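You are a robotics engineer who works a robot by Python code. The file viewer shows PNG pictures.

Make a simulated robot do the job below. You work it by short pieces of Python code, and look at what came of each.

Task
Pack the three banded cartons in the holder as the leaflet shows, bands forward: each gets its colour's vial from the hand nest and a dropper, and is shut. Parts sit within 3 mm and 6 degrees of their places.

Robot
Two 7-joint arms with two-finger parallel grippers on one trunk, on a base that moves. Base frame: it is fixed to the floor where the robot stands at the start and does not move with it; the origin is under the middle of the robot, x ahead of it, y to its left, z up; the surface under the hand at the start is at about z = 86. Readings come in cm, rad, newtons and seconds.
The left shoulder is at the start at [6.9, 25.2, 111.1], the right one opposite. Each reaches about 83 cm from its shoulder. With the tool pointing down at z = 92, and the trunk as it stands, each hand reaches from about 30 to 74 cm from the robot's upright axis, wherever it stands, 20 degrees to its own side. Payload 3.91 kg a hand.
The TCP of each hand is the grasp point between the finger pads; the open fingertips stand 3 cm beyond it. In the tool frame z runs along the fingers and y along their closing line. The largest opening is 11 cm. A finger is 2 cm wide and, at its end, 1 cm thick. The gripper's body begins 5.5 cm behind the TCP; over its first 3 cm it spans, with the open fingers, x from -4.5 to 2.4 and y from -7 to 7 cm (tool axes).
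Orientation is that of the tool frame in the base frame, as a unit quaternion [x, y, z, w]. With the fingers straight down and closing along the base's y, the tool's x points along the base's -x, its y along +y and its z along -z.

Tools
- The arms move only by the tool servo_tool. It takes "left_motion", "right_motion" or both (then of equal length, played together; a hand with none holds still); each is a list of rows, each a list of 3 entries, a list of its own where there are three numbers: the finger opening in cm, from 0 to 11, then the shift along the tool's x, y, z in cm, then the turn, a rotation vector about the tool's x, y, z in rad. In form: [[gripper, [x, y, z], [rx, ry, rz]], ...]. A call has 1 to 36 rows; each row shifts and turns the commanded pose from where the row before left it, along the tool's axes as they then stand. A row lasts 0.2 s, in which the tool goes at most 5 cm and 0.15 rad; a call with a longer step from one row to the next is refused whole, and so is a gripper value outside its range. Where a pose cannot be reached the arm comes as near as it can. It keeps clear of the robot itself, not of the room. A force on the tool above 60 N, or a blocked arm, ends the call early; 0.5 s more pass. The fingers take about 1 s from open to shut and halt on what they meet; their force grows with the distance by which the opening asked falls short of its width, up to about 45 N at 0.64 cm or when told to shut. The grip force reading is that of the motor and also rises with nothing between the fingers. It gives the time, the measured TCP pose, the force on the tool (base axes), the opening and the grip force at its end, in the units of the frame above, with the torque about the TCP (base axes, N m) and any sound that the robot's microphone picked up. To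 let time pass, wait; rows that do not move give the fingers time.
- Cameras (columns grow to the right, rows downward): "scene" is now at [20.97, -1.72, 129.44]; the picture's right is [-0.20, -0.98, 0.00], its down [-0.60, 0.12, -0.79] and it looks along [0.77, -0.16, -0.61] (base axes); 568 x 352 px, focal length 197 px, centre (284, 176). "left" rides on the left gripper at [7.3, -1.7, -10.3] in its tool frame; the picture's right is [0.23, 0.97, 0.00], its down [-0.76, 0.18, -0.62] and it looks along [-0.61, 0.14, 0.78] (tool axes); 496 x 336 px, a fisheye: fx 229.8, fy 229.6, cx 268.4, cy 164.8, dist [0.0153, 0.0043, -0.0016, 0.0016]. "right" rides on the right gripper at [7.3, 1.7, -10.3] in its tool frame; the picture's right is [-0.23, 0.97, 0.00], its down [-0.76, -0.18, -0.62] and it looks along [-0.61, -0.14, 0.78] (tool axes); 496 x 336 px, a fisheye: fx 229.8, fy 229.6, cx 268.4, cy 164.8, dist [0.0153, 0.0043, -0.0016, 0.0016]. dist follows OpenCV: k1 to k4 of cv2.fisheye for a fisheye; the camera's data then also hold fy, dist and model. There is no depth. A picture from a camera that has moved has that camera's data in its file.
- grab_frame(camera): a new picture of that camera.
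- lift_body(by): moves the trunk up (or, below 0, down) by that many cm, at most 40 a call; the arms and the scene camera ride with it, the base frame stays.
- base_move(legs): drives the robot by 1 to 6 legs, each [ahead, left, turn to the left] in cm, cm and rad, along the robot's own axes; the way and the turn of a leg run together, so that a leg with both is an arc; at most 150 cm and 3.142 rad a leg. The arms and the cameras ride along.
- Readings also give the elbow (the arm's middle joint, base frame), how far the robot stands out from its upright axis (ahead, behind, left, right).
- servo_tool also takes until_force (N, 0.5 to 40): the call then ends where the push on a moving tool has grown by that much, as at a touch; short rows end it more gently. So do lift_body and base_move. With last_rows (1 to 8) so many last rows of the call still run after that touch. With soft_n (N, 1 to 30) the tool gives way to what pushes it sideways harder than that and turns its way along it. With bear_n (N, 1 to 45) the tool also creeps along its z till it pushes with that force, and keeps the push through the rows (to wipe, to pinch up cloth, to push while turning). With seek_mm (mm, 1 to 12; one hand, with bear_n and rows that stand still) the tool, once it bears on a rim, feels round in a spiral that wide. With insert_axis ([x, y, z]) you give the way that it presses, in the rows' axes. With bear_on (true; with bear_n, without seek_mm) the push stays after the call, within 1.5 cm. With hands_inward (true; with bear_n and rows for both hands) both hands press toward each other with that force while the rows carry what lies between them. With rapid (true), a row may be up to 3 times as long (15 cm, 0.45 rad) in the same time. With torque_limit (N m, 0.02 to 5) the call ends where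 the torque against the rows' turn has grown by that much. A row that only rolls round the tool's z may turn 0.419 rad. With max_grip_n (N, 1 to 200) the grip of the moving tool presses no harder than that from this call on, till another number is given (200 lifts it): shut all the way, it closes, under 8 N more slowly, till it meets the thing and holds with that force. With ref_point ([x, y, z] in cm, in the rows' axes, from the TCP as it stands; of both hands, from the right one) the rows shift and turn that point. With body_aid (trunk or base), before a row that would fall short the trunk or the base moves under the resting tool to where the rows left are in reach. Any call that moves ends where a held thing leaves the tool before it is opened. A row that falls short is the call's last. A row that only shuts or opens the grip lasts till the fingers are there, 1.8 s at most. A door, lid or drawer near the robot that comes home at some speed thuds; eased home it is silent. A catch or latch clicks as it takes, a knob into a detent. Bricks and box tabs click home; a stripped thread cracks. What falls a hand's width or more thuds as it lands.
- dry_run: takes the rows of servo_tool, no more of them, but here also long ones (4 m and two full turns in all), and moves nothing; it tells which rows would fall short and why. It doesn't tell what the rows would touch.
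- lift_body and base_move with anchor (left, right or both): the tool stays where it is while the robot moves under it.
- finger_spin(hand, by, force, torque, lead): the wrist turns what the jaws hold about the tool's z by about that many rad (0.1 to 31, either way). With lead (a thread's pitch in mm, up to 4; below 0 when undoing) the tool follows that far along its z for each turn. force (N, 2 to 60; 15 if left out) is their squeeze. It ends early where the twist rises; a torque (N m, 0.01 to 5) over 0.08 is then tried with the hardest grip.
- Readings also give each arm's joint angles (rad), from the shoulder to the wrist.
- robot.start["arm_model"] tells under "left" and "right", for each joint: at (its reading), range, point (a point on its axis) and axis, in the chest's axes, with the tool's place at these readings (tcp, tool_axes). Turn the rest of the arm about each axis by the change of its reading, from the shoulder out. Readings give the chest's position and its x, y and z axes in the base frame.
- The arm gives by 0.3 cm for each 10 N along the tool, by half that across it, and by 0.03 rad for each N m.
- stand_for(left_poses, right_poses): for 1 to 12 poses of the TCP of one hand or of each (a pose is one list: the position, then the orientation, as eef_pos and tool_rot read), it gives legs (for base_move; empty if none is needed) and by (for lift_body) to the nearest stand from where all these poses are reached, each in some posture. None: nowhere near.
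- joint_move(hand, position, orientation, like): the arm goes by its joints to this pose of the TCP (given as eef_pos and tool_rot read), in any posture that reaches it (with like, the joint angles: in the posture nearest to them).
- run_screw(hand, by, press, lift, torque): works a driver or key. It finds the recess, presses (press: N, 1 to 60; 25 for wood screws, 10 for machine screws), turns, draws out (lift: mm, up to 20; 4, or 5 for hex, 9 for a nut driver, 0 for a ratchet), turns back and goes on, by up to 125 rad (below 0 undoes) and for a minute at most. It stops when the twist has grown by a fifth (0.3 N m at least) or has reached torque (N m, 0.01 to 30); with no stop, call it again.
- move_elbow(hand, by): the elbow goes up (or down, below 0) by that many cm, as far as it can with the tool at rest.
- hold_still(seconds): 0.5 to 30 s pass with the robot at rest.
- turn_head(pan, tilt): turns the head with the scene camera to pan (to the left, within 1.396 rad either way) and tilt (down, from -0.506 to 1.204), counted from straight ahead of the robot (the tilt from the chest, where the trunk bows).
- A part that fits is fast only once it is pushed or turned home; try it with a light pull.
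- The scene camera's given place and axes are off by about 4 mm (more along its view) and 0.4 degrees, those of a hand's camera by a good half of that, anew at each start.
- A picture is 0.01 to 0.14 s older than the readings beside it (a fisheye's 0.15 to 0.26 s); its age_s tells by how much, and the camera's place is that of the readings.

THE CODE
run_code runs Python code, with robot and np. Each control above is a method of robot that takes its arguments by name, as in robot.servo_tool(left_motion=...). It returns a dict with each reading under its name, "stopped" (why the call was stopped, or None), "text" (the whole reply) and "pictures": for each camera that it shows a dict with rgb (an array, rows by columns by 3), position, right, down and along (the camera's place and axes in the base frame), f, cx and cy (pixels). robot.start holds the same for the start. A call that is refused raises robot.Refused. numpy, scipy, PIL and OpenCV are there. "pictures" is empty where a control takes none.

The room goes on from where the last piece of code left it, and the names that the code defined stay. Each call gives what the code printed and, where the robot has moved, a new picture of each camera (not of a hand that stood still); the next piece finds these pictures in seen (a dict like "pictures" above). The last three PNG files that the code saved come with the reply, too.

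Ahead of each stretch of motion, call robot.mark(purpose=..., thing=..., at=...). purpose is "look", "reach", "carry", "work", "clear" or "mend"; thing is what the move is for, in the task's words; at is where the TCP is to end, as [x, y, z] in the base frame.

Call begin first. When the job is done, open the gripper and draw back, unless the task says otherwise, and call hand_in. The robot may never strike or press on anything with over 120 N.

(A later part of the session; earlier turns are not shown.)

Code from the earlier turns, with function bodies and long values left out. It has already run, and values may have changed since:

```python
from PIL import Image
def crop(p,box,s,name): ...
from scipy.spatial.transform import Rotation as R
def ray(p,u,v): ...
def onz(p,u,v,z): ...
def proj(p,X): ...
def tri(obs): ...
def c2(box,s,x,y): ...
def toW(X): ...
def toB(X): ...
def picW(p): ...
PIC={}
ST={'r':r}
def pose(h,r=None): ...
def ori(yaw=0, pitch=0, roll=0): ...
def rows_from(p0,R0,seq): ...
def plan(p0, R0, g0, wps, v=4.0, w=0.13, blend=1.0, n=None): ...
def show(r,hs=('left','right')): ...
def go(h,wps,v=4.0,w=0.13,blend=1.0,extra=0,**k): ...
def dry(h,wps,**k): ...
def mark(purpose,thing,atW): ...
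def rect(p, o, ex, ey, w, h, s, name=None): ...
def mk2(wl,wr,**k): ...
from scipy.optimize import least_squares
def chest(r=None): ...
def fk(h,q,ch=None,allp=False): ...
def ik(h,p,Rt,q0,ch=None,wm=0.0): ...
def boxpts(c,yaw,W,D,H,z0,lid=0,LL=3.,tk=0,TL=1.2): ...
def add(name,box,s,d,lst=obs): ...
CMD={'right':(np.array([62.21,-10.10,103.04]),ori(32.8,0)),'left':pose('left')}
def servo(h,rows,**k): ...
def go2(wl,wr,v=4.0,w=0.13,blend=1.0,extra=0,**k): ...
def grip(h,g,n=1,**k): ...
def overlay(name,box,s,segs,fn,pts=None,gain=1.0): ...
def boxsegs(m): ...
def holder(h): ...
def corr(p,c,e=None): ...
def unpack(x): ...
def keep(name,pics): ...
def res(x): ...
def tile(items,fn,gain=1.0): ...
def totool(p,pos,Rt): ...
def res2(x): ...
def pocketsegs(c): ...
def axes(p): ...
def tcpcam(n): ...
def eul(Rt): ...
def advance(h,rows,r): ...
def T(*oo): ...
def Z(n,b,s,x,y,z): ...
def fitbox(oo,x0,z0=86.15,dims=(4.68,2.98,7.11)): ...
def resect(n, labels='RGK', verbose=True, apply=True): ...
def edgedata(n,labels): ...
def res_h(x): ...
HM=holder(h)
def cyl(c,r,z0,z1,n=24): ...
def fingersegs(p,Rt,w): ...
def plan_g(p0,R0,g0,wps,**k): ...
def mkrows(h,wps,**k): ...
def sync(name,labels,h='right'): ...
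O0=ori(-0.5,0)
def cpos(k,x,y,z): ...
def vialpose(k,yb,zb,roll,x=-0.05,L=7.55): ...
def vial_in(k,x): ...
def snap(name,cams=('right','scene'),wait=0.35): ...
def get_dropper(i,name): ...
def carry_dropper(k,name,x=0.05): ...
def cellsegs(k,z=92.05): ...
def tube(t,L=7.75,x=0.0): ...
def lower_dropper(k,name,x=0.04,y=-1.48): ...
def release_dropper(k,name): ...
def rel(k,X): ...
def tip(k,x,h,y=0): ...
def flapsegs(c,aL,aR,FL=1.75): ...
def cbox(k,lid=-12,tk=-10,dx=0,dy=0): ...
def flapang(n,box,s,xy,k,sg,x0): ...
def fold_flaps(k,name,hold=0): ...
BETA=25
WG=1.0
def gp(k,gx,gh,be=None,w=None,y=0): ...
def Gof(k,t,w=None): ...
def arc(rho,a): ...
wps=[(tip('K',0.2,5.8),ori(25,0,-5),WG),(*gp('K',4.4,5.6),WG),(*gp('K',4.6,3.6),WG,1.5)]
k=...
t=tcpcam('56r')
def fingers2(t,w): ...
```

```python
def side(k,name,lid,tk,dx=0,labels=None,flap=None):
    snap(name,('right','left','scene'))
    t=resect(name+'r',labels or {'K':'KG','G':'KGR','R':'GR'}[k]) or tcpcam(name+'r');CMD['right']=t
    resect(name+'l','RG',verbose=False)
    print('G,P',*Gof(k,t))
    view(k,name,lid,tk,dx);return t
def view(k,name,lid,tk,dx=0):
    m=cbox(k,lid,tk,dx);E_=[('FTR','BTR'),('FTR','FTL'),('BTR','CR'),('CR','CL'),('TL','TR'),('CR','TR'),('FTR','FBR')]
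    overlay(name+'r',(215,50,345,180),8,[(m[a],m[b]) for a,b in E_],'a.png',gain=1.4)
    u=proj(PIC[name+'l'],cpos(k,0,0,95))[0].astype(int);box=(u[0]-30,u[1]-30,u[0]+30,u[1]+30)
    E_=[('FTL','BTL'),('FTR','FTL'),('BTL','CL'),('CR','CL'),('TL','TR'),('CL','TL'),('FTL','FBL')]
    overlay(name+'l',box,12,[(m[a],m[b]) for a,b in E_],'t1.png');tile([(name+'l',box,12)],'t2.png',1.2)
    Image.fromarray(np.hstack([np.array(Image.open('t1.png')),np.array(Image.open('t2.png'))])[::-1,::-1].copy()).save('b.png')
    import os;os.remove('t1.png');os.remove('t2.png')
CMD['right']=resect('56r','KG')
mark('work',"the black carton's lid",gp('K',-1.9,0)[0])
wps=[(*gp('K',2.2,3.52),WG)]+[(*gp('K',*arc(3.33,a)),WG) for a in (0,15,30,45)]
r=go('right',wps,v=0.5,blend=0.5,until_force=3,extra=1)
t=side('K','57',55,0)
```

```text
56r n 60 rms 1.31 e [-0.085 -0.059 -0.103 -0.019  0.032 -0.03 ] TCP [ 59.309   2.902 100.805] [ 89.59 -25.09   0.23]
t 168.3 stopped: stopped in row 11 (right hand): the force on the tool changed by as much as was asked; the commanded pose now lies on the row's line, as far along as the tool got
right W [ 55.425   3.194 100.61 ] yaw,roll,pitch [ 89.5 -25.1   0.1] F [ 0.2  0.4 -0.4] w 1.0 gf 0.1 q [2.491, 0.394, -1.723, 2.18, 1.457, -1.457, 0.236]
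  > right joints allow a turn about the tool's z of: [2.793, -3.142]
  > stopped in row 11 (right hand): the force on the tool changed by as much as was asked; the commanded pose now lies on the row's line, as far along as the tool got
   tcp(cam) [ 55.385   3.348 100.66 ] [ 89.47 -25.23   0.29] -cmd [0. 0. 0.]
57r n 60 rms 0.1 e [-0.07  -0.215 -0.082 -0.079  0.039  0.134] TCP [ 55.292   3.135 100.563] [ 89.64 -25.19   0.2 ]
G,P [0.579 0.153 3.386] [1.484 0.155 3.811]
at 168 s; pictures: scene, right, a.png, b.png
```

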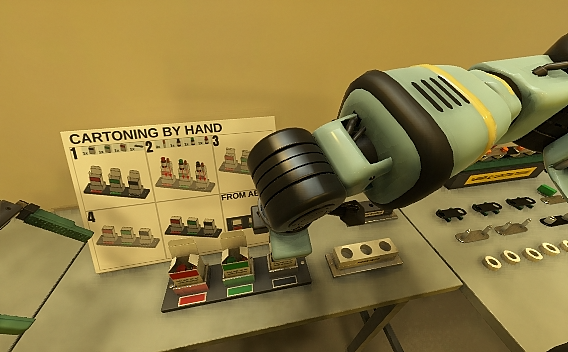

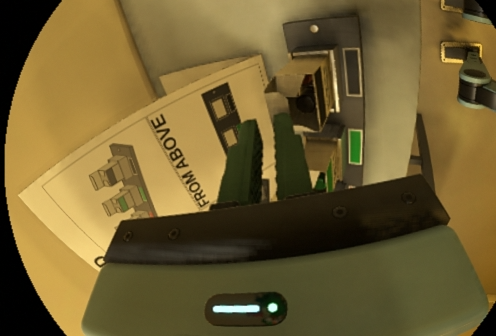

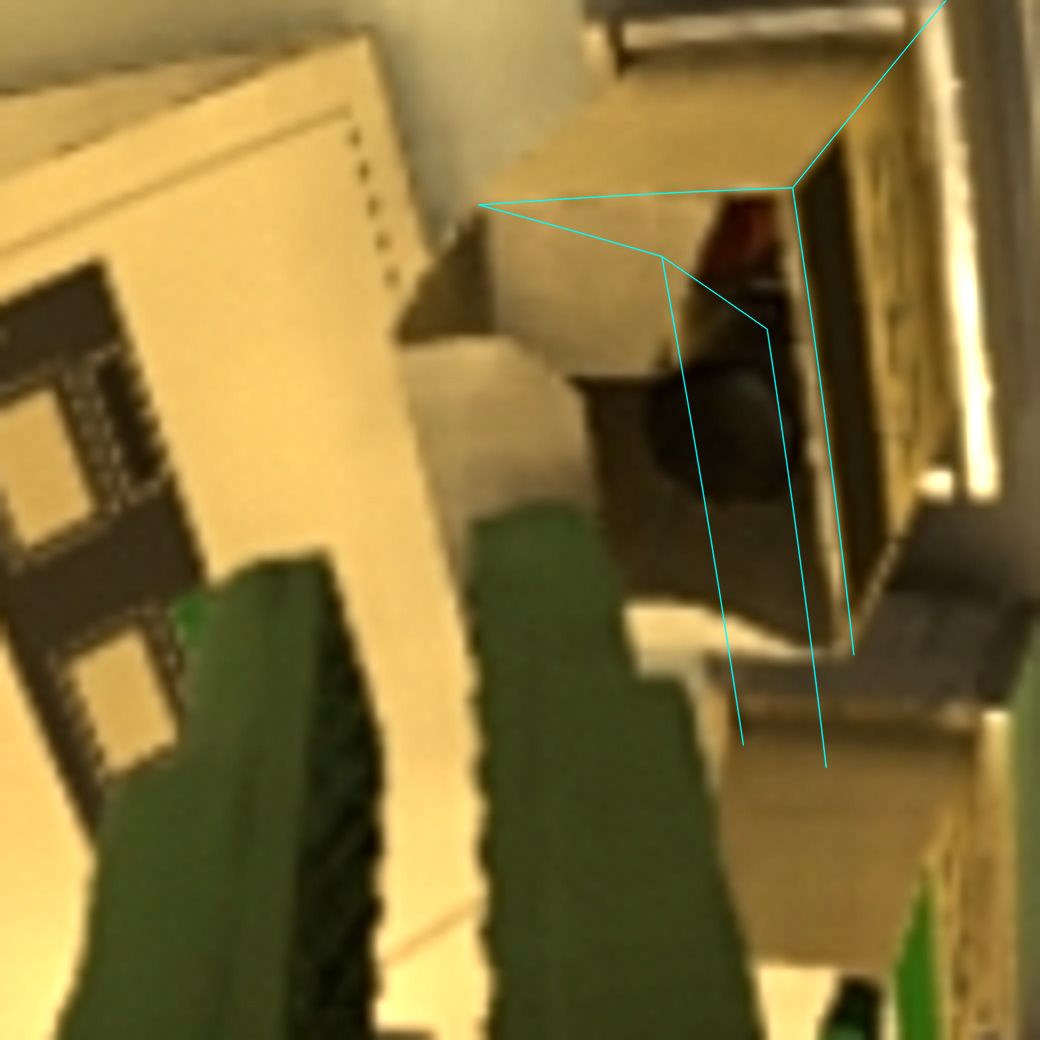

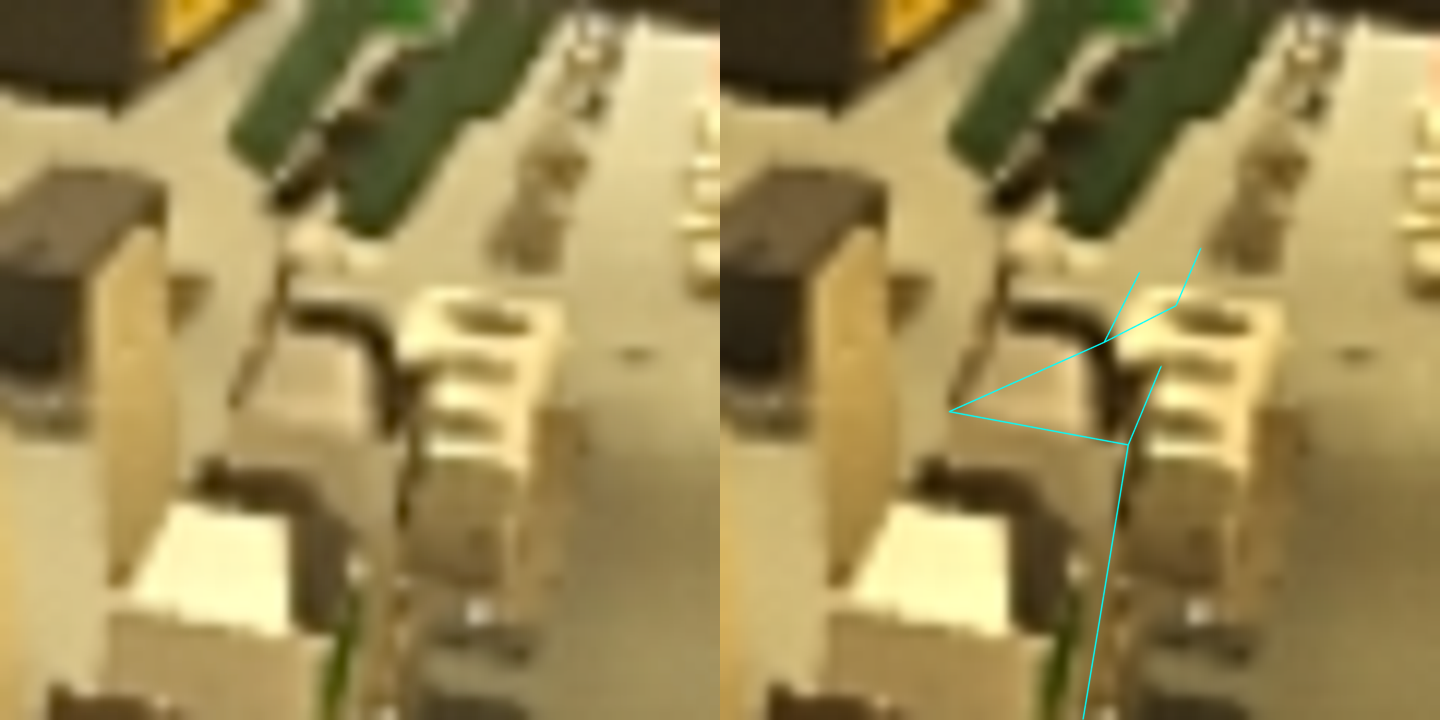

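```python
def fitlid(k,name,CR,Tp,FTR=None,box=(215,50),s=8,x0=(10,80)):
    p=PIC[name+'r']
    def res(x):
        m=cbox(k,x[0],x[1],x[2]);o=list(proj(p,m['CR'])[0]-c2(box,s,*CR))
        if Tp is not None:
            uv=proj(p,np.linspace(m['TR'],m['TL'],200));o.append(np.min(np.linalg.norm(uv-c2(box,s,*Tp),axis=1)))
        o.append((proj(p,m['FTR'])[0]-c2(box,s,*FTR))[0] if FTR else x[2]*10)
        return o
    s_=least_squares(res,[*x0,0.],diff_step=1e-3);m=cbox(k,*s_.x)
    print('lid,tuck,dx',s_.x,s_.fun,'C',rel(k,m['CR']),'T',rel(k,m['TR']));return s_.x
x=fitlid('K','57',(398,343),(592,450),(787,190))
view('K','57',*x)
```

```text
lid,tuck,dx [ 11.339 104.885   0.032] [ 0.054 -2.852  0.435  0.192] C [ 0.962 -2.38   2.904] T [-0.16  -2.03   2.352]
at 168 s; pictures: a.png, b.png
```

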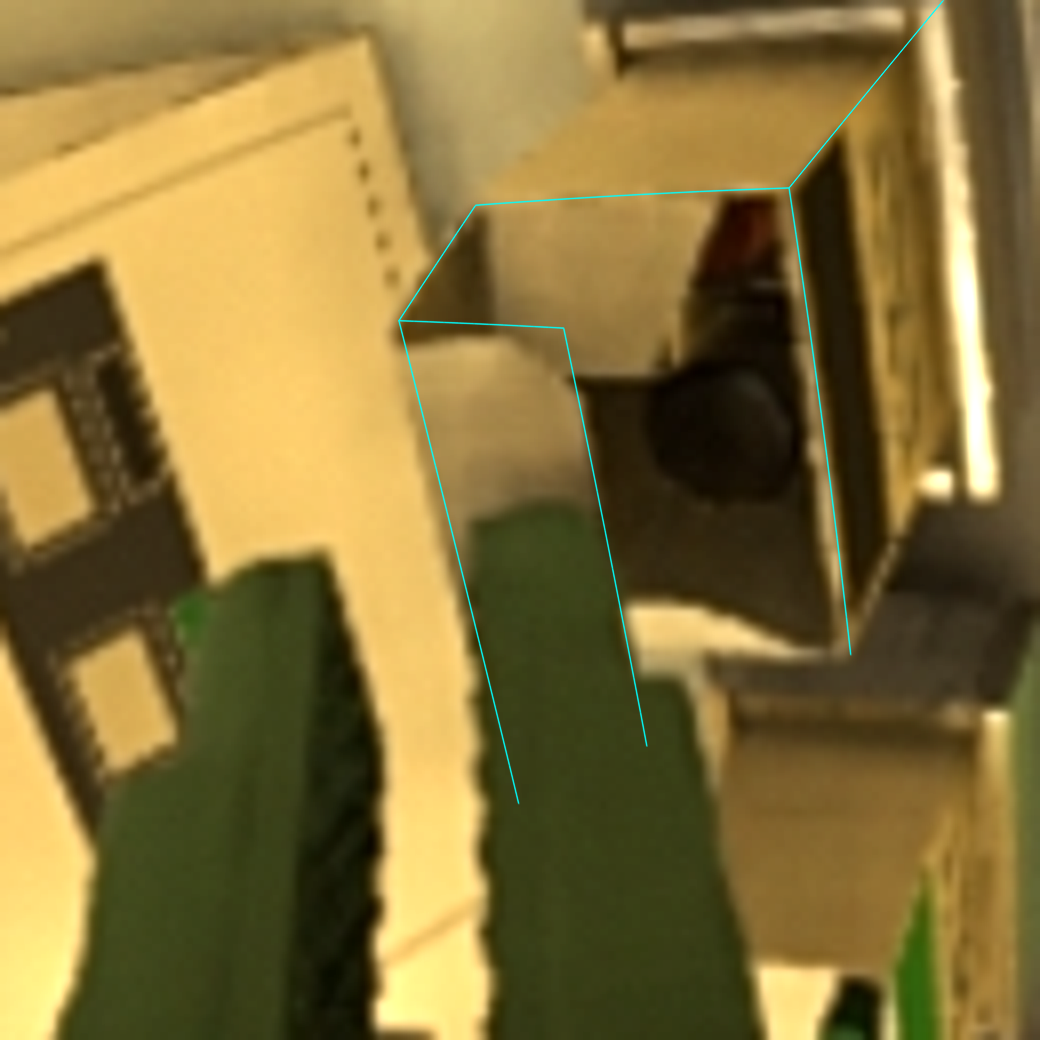

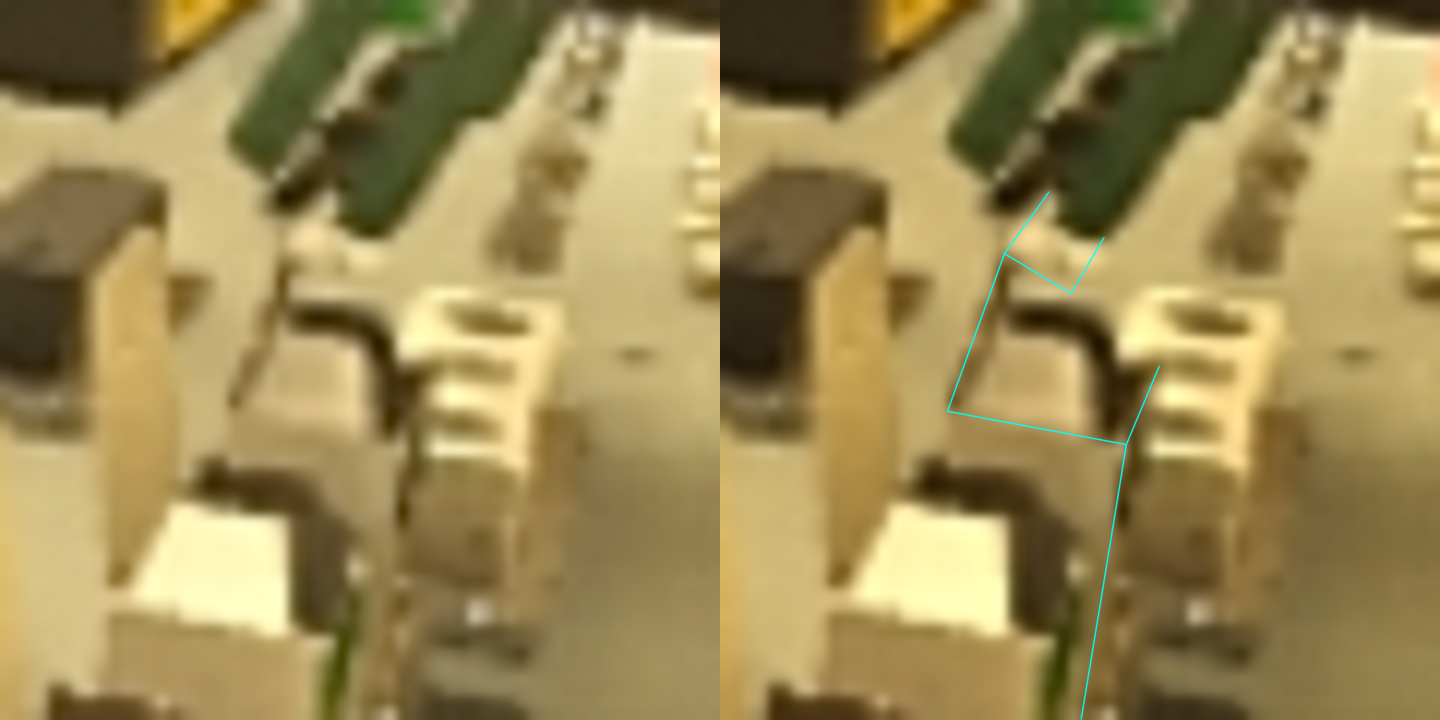

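```python
mark('work',"the black carton's tuck",gp('K',0.25,2.4,w=2.5)[0])
WG=2.5
r=grip('right',WG)
r=go('right',[(*gp('K',0.1,2.85),WG),(*gp('K',0.25,2.4),WG)],v=0.25,blend=0.4,until_force=3,extra=1)
t=side('K','58',10,120)
```

```text
t 168.8 stopped: None
right W [ 55.485   3.171 100.61 ] yaw,roll,pitch [ 89.5 -25.1   0.1] F [-0.1  0.5  0.2] w 2.5 gf 0.1 q [2.491, 0.396, -1.723, 2.178, 1.457, -1.457, 0.234]
  > right joints allow a turn about the tool's z of: [2.793, -3.142]
   tcp(cam) [ 55.442   3.333 100.669] [ 89.44 -25.22   0.3 ] -cmd [0.15  0.197 0.106]
t 170.7 stopped: stopped in row 5 (right hand): the force on the tool changed by as much as was asked; the commanded pose now lies on the row's line, as far along as the tool got
right W [55.731  3.016 99.98 ] yaw,roll,pitch [ 89.2 -25.   -0.5] F [-0.8 -0.   1.4] w 2.5 gf 0.1 q [2.48, 0.393, -1.735, 2.171, 1.445, -1.459, 0.234]
  > right joints allow a turn about the tool's z of: [2.793, -3.142]
  > heard: thud
  > stopped in row 5 (right hand): the force on the tool changed by as much as was asked; the commanded pose now lies on the row's line, as far along as the tool got
   tcp(cam) [55.84   3.084 99.894] [ 89.33 -25.    -0.33] -cmd [0. 0. 0.]
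58r n 60 rms 0.13 e [-0.114 -0.125  0.058  0.012  0.041  0.067] TCP [55.711  2.968 99.948] [ 89.4  -24.96  -0.32]
G,P [ 0.307 -0.04   2.451] [ 2.574 -0.045  3.506]
at 171 s; pictures: scene, right, a.png, b.png
```

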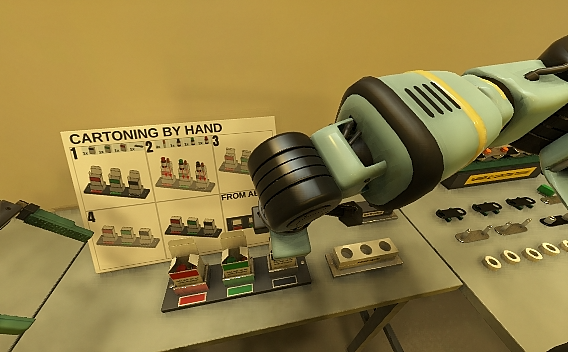

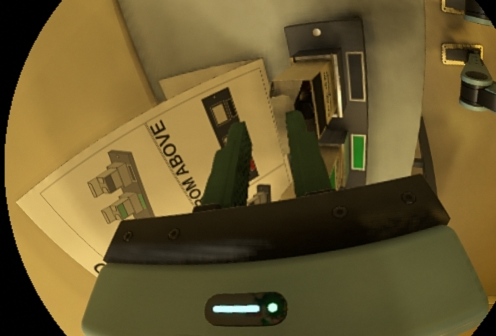

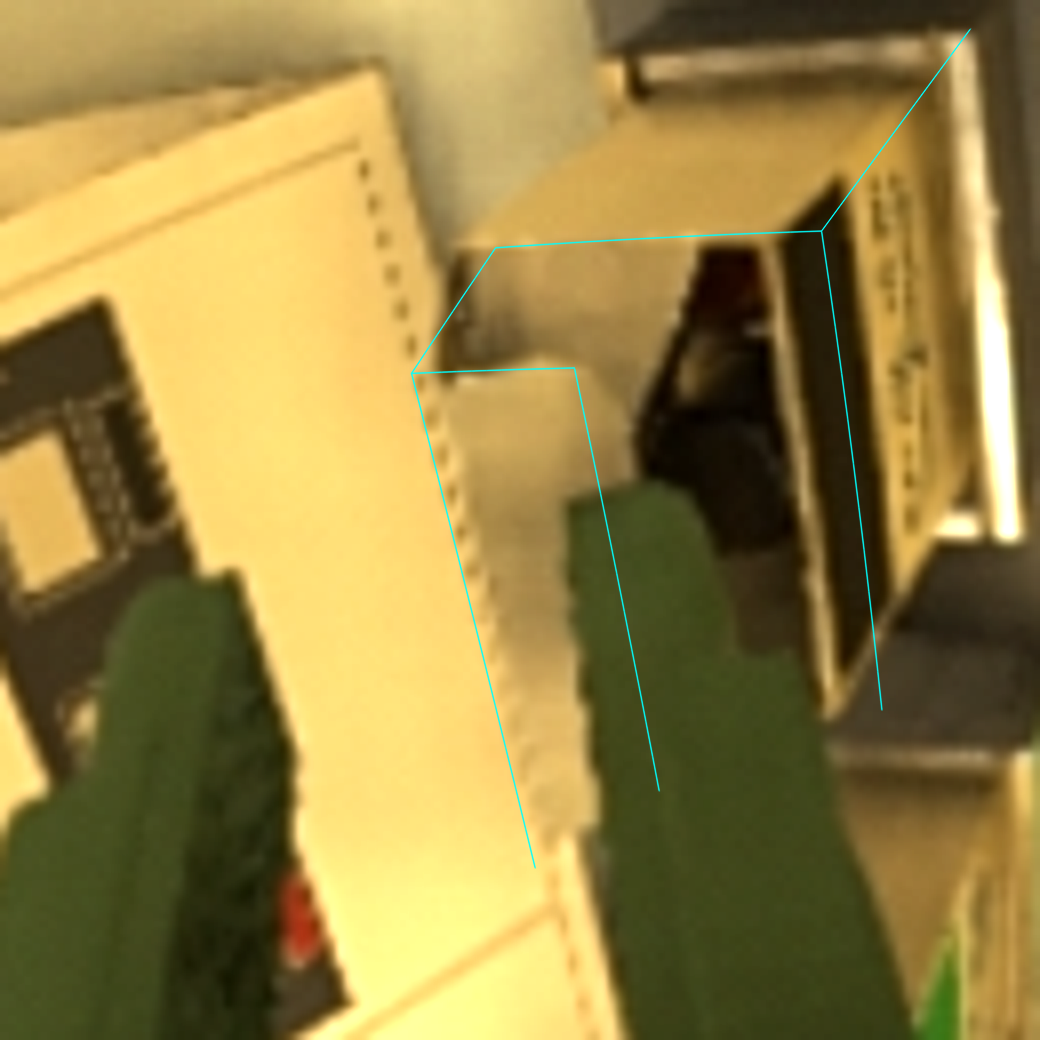

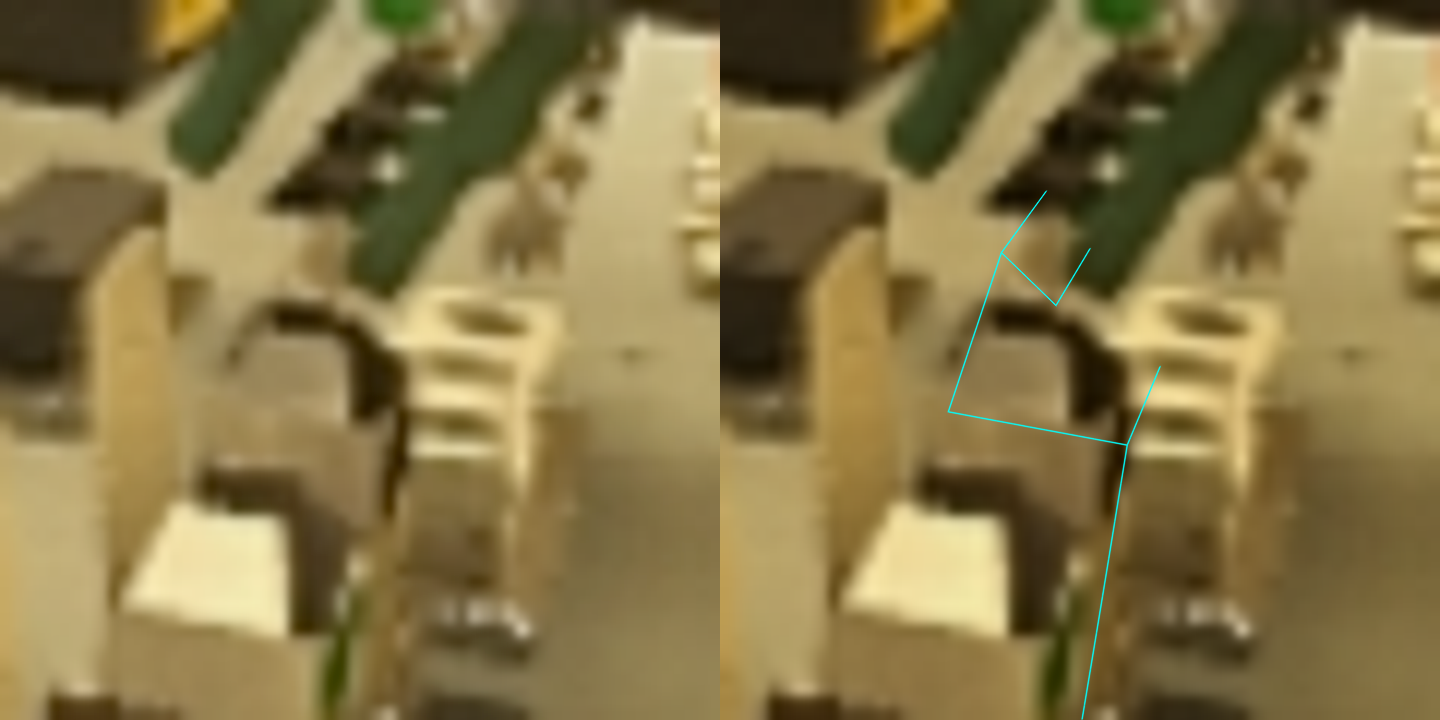

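```python
x=fitlid('K','58',(441,368),(630,440),(768,238),x0=(20,100))
G_,P_=Gof('K',CMD['right']);m=cbox('K',*x);C_=rel('K',m['CR'])
print('steepness from G',np.degrees(np.arctan2(C_[2]+0.04-G_[2],C_[0]-G_[0])),np.hypot(C_[2]-G_[2],C_[0]-G_[0]))
view('K','58',*x)
```

```text
lid,tuck,dx [23.378 93.025  0.453] [ 0.244 -0.73   0.397  0.103] C [ 0.812 -2.376  2.726] T [-0.308 -2.026  2.17 ]
steepness from G 31.951525934255017 0.5749620244254815
at 171 s; pictures: a.png, b.png
```

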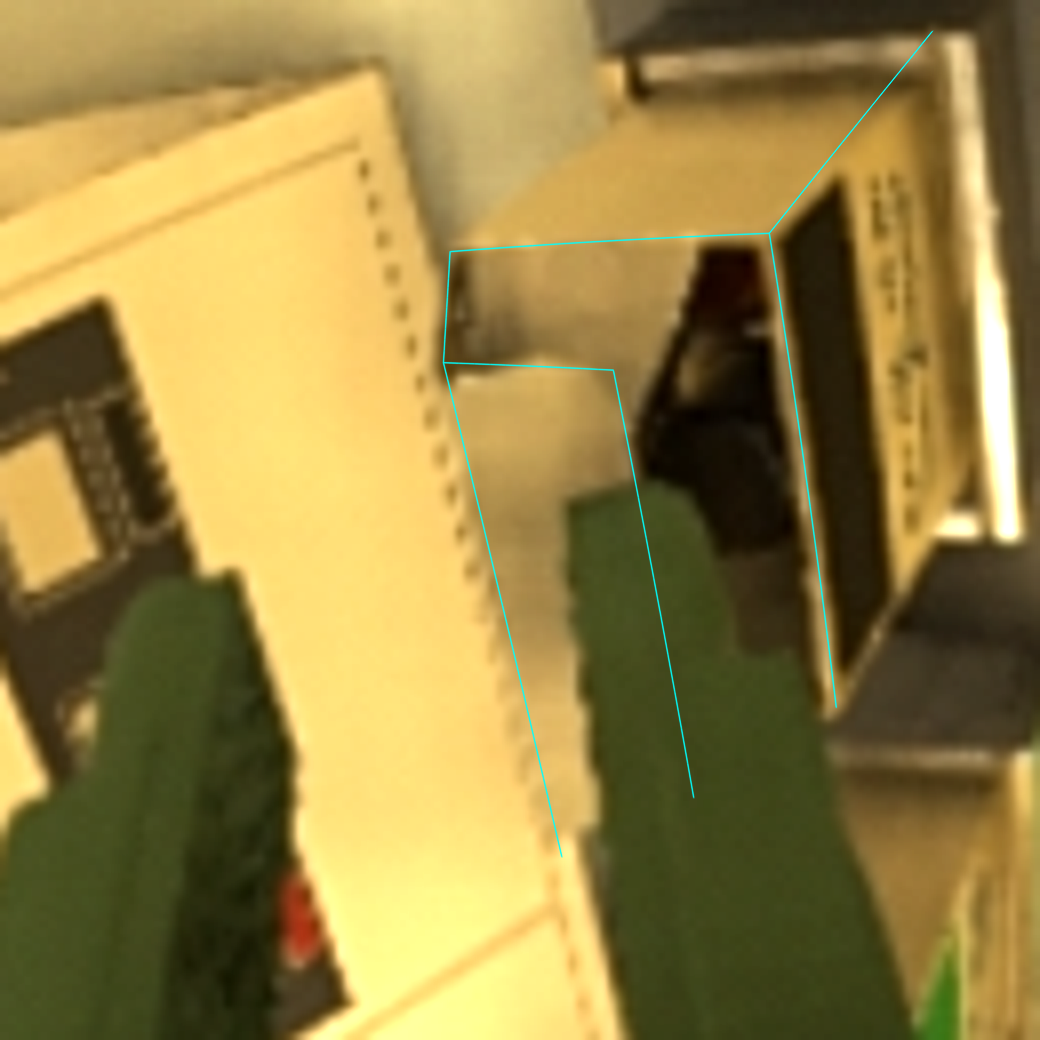

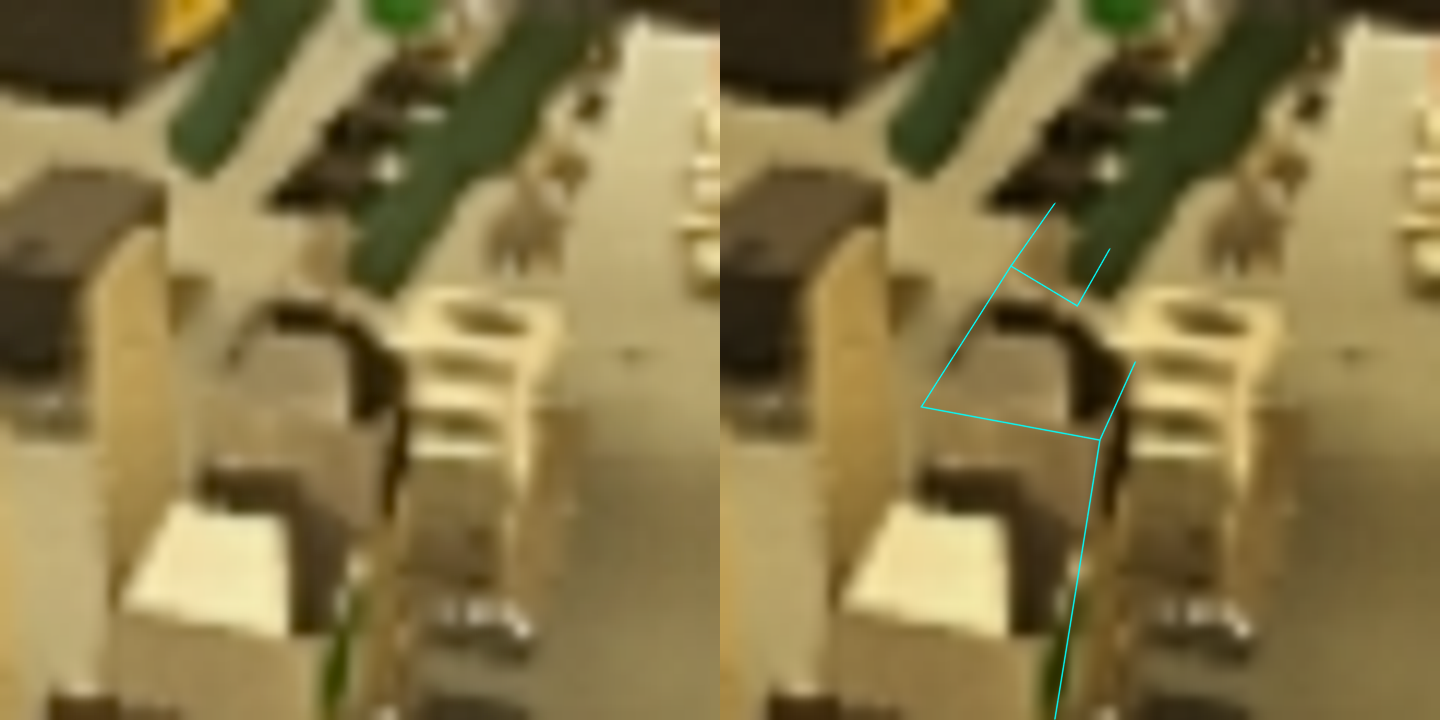

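```python
def pp(k,px,ph,be=None,w=None,y=0):
    be=BETA if be is None else be;w=WG if w is None else w
    return gp(k,px-w*np.cos(np.radians(be)),ph-w*np.sin(np.radians(be)),be,w,y)
mark('work',"the black carton's lid",pp('K',1.15,2.55)[0])
r=go('right',[(*gp('K',-0.2,2.9),WG),(*gp('K',-1.0,2.6),WG),(*pp('K',1.2,2.55),WG)],v=0.6,blend=0.5,until_force=3,extra=1)
t=side('K','59',12,50)
```

```text
t 173.0 stopped: None
right W [54.438  3.069 99.31 ] yaw,roll,pitch [ 89.1 -25.1   0. ] F [-0.2  0.6 -0.1] w 2.5 gf 0.1 q [2.466, 0.387, -1.737, 2.218, 1.422, -1.461, 0.293]
  > right joints allow a turn about the tool's z of: [2.793, -3.316]
   tcp(cam) [54.443  3.082 99.188] [ 88.99 -25.08   0.24] -cmd [0.107 0.079 0.198]
59r n 60 rms 0.1 e [-0.081 -0.057 -0.074 -0.056  0.045  0.128] TCP [54.348  3.024 99.101] [ 89.15 -25.02   0.18]
G,P [-1.052  0.03   1.604] [1.213 0.015 2.661]
at 173 s; pictures: scene, right, a.png, b.png
```

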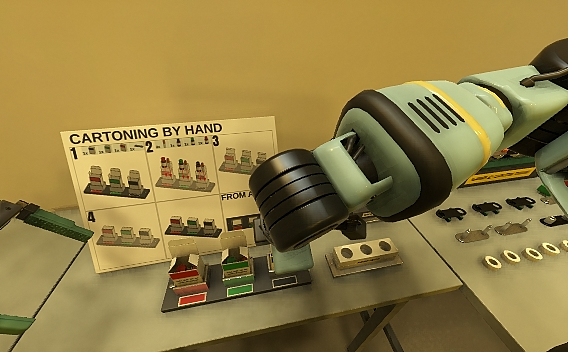

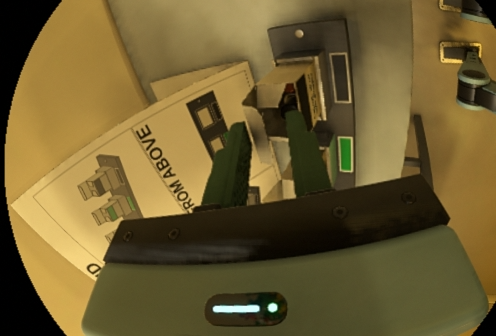

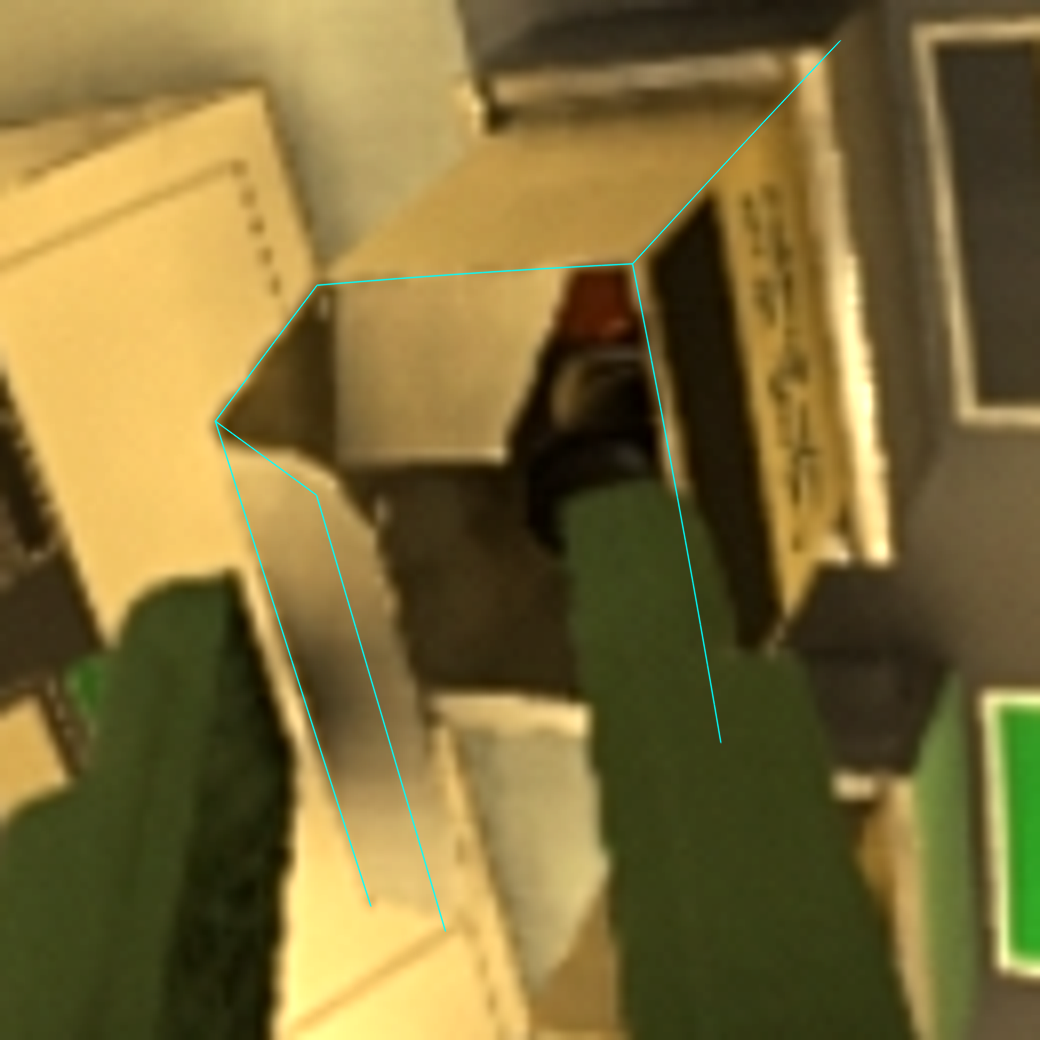

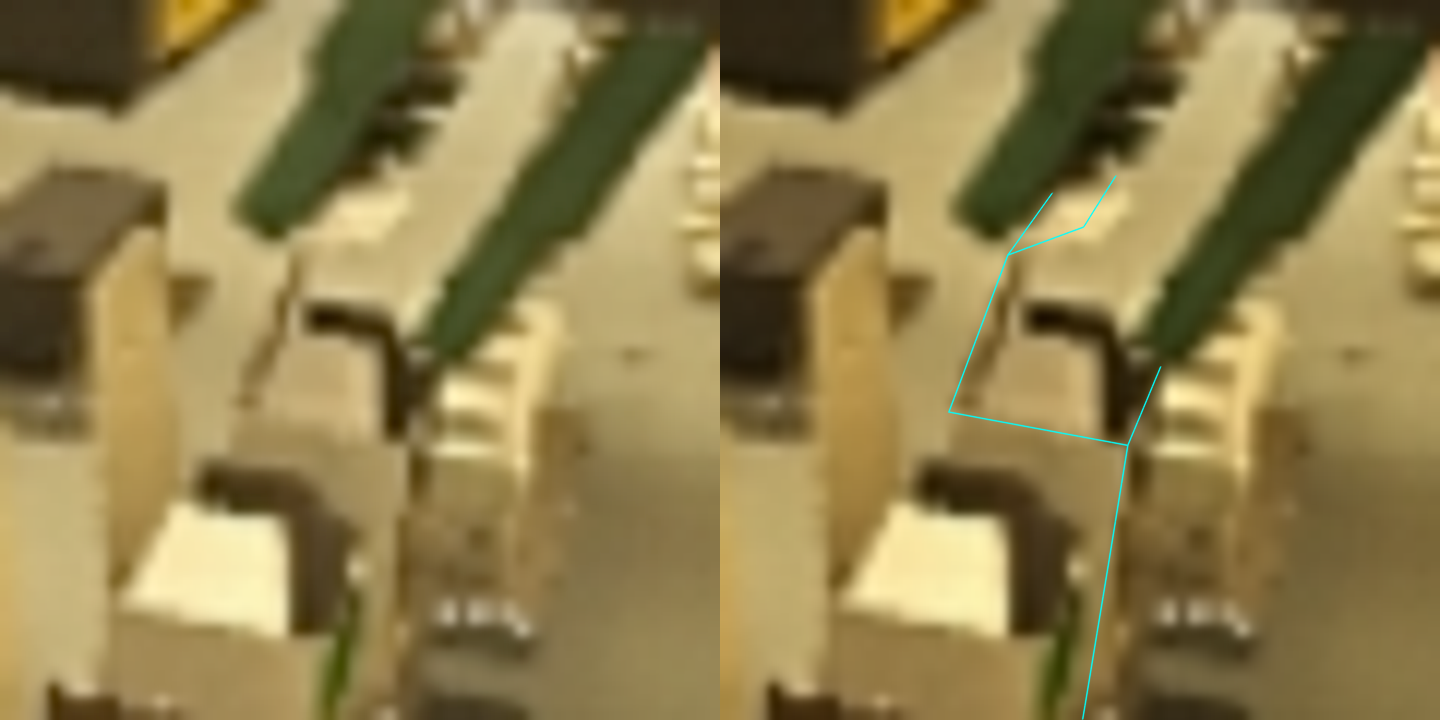

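```python
x=fitlid('K','59',(216,424),(395,590),(636,264),x0=(12,60))
wps=[(*pp('K',*arc(2.45,a)),WG) for a in (15,25,35,45,52)]
r=go('right',wps,v=0.3,blend=0.4,until_force=4,extra=1)
t=side('K','60',52,70)
```

```text
lid,tuck,dx [11.486 71.191 -0.037] [-0.024 -0.391  0.058  0.041] C [ 0.886 -2.38   2.903] T [-0.354 -2.03   3.062]
t 175.3 stopped: stopped in row 7 (right hand): the force on the tool changed by as much as was asked; the commanded pose now lies on the row's line, as far along as the tool got
right W [53.312  3.058 98.72 ] yaw,roll,pitch [ 89.7 -25.3  -0.4] F [2.1 0.6 0.5] w 2.52 gf 0.7 q [2.464, 0.38, -1.738, 2.257, 1.41, -1.471, 0.33]
  > right joints allow a turn about the tool's z of: [2.793, -3.316]
  > stopped in row 7 (right hand): the force on the tool changed by as much as was asked; the commanded pose now lies on the row's line, as far along as the tool got
   tcp(cam) [53.373  2.999 98.724] [ 89.69 -25.48  -0.15] -cmd [0. 0. 0.]
60r n 60 rms 0.12 e [-0.138 -0.052 -0.069 -0.039  0.062  0.126] TCP [53.21   2.954 98.644] [ 89.84 -25.42  -0.19]
G,P [-2.177 -0.068  1.144] [ 0.099 -0.055  2.225]
at 175 s; pictures: scene, right, a.png, b.png
```

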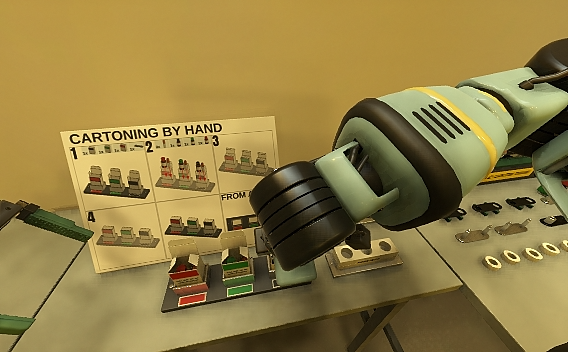

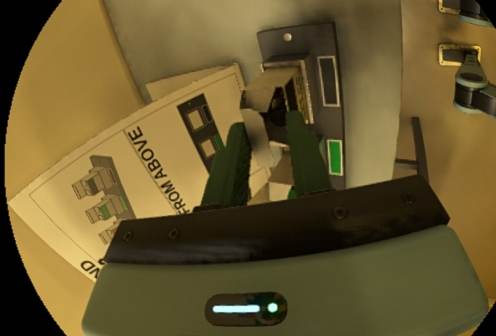

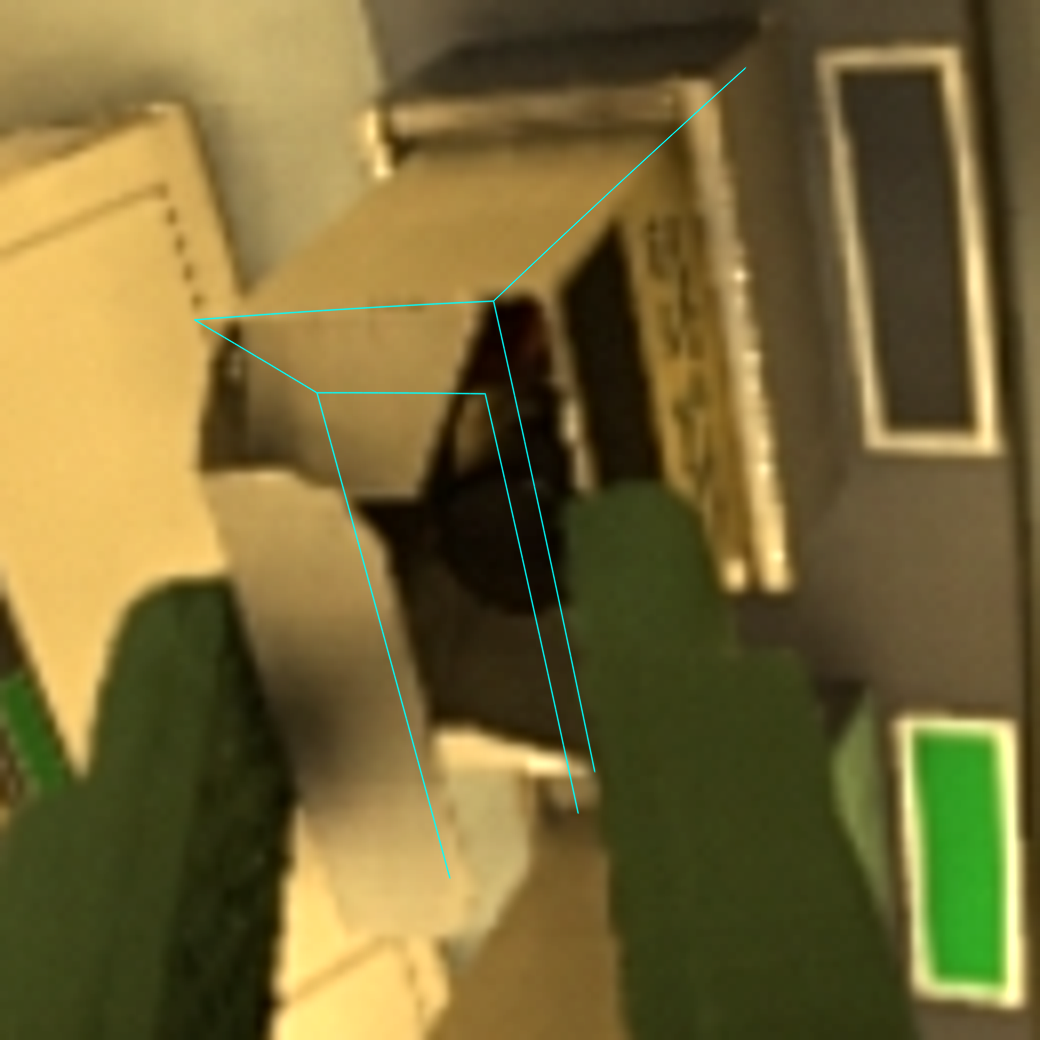

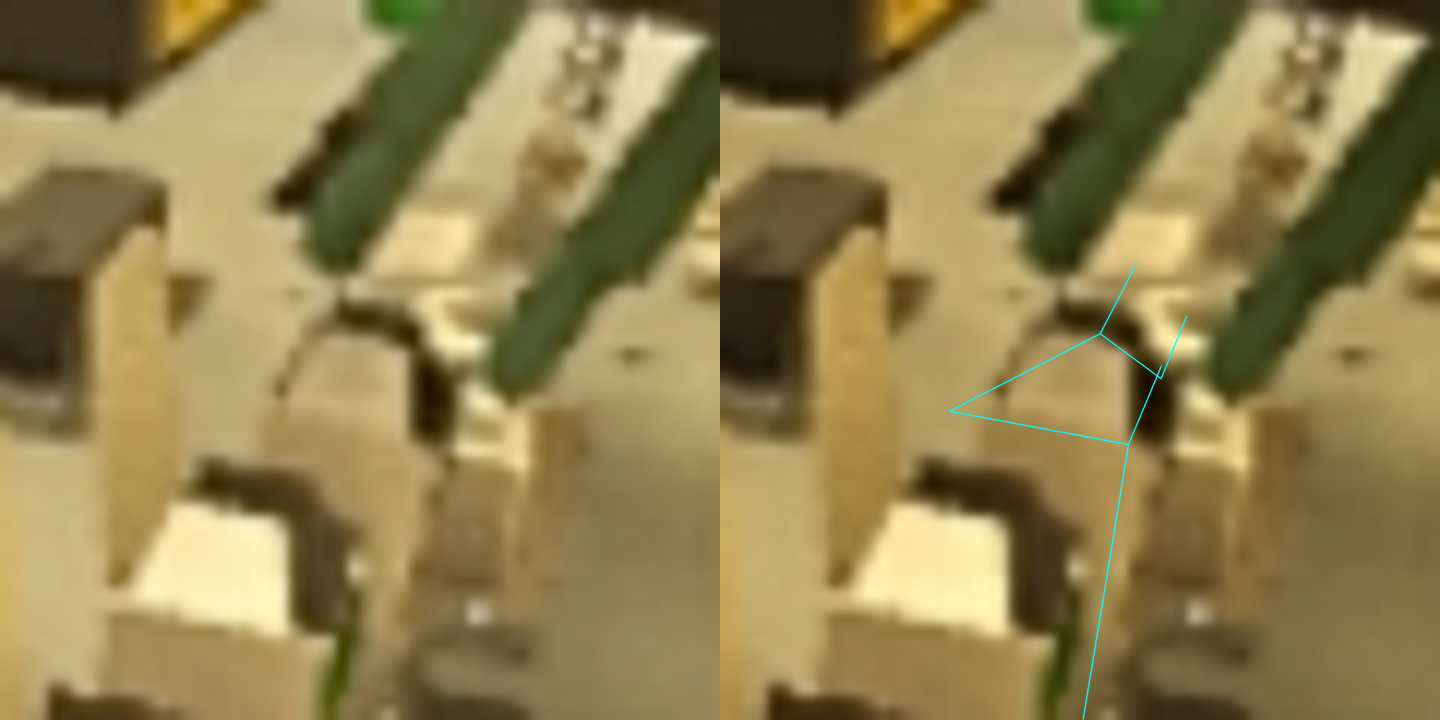

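```python
def tilted(k,pts,dx):
    # lean the carton about its foot so that its top moves by dx
    a=dx/7.3;piv=cpos(k,1.49*np.sign(dx) if dx else 0,0,87.03);Rr_=R.from_rotvec(R.from_euler('z',-0.48,degrees=True).apply([0,a,0]))
    return Rr_.apply(np.array(pts)-piv)+piv
def model(k,lid,tk,aL,aR,dx,dy=0):
    m=cbox(k,lid,tk,0,dy);E_=[('FTR','BTR'),('FTR','FTL'),('BTR','CR'),('CR','CL'),('TL','TR'),('CR','TR'),('FTR','FBR')]
    segs=[(m[a],m[b]) for a,b in E_]+flapsegs(HM[k]+[0,dy,0],aL,aR)
    return [tuple(tilted(k,s_,dx)) for s_ in segs]
overlay('60r',(225,70,305,160),11,model('K',22,71,46,46,-0.45),'a.png',gain=1.6)
overlay('59r',(225,70,305,160),11,model('K',11.5,71,46,46,-0.04),'b.png',gain=1.6)
overlay('58r',(255,65,335,155),11,model('K',27,98,46,46,0.45),'c.png',gain=1.6)
```

```text
at 175 s; pictures: a.png, b.png, c.png
```

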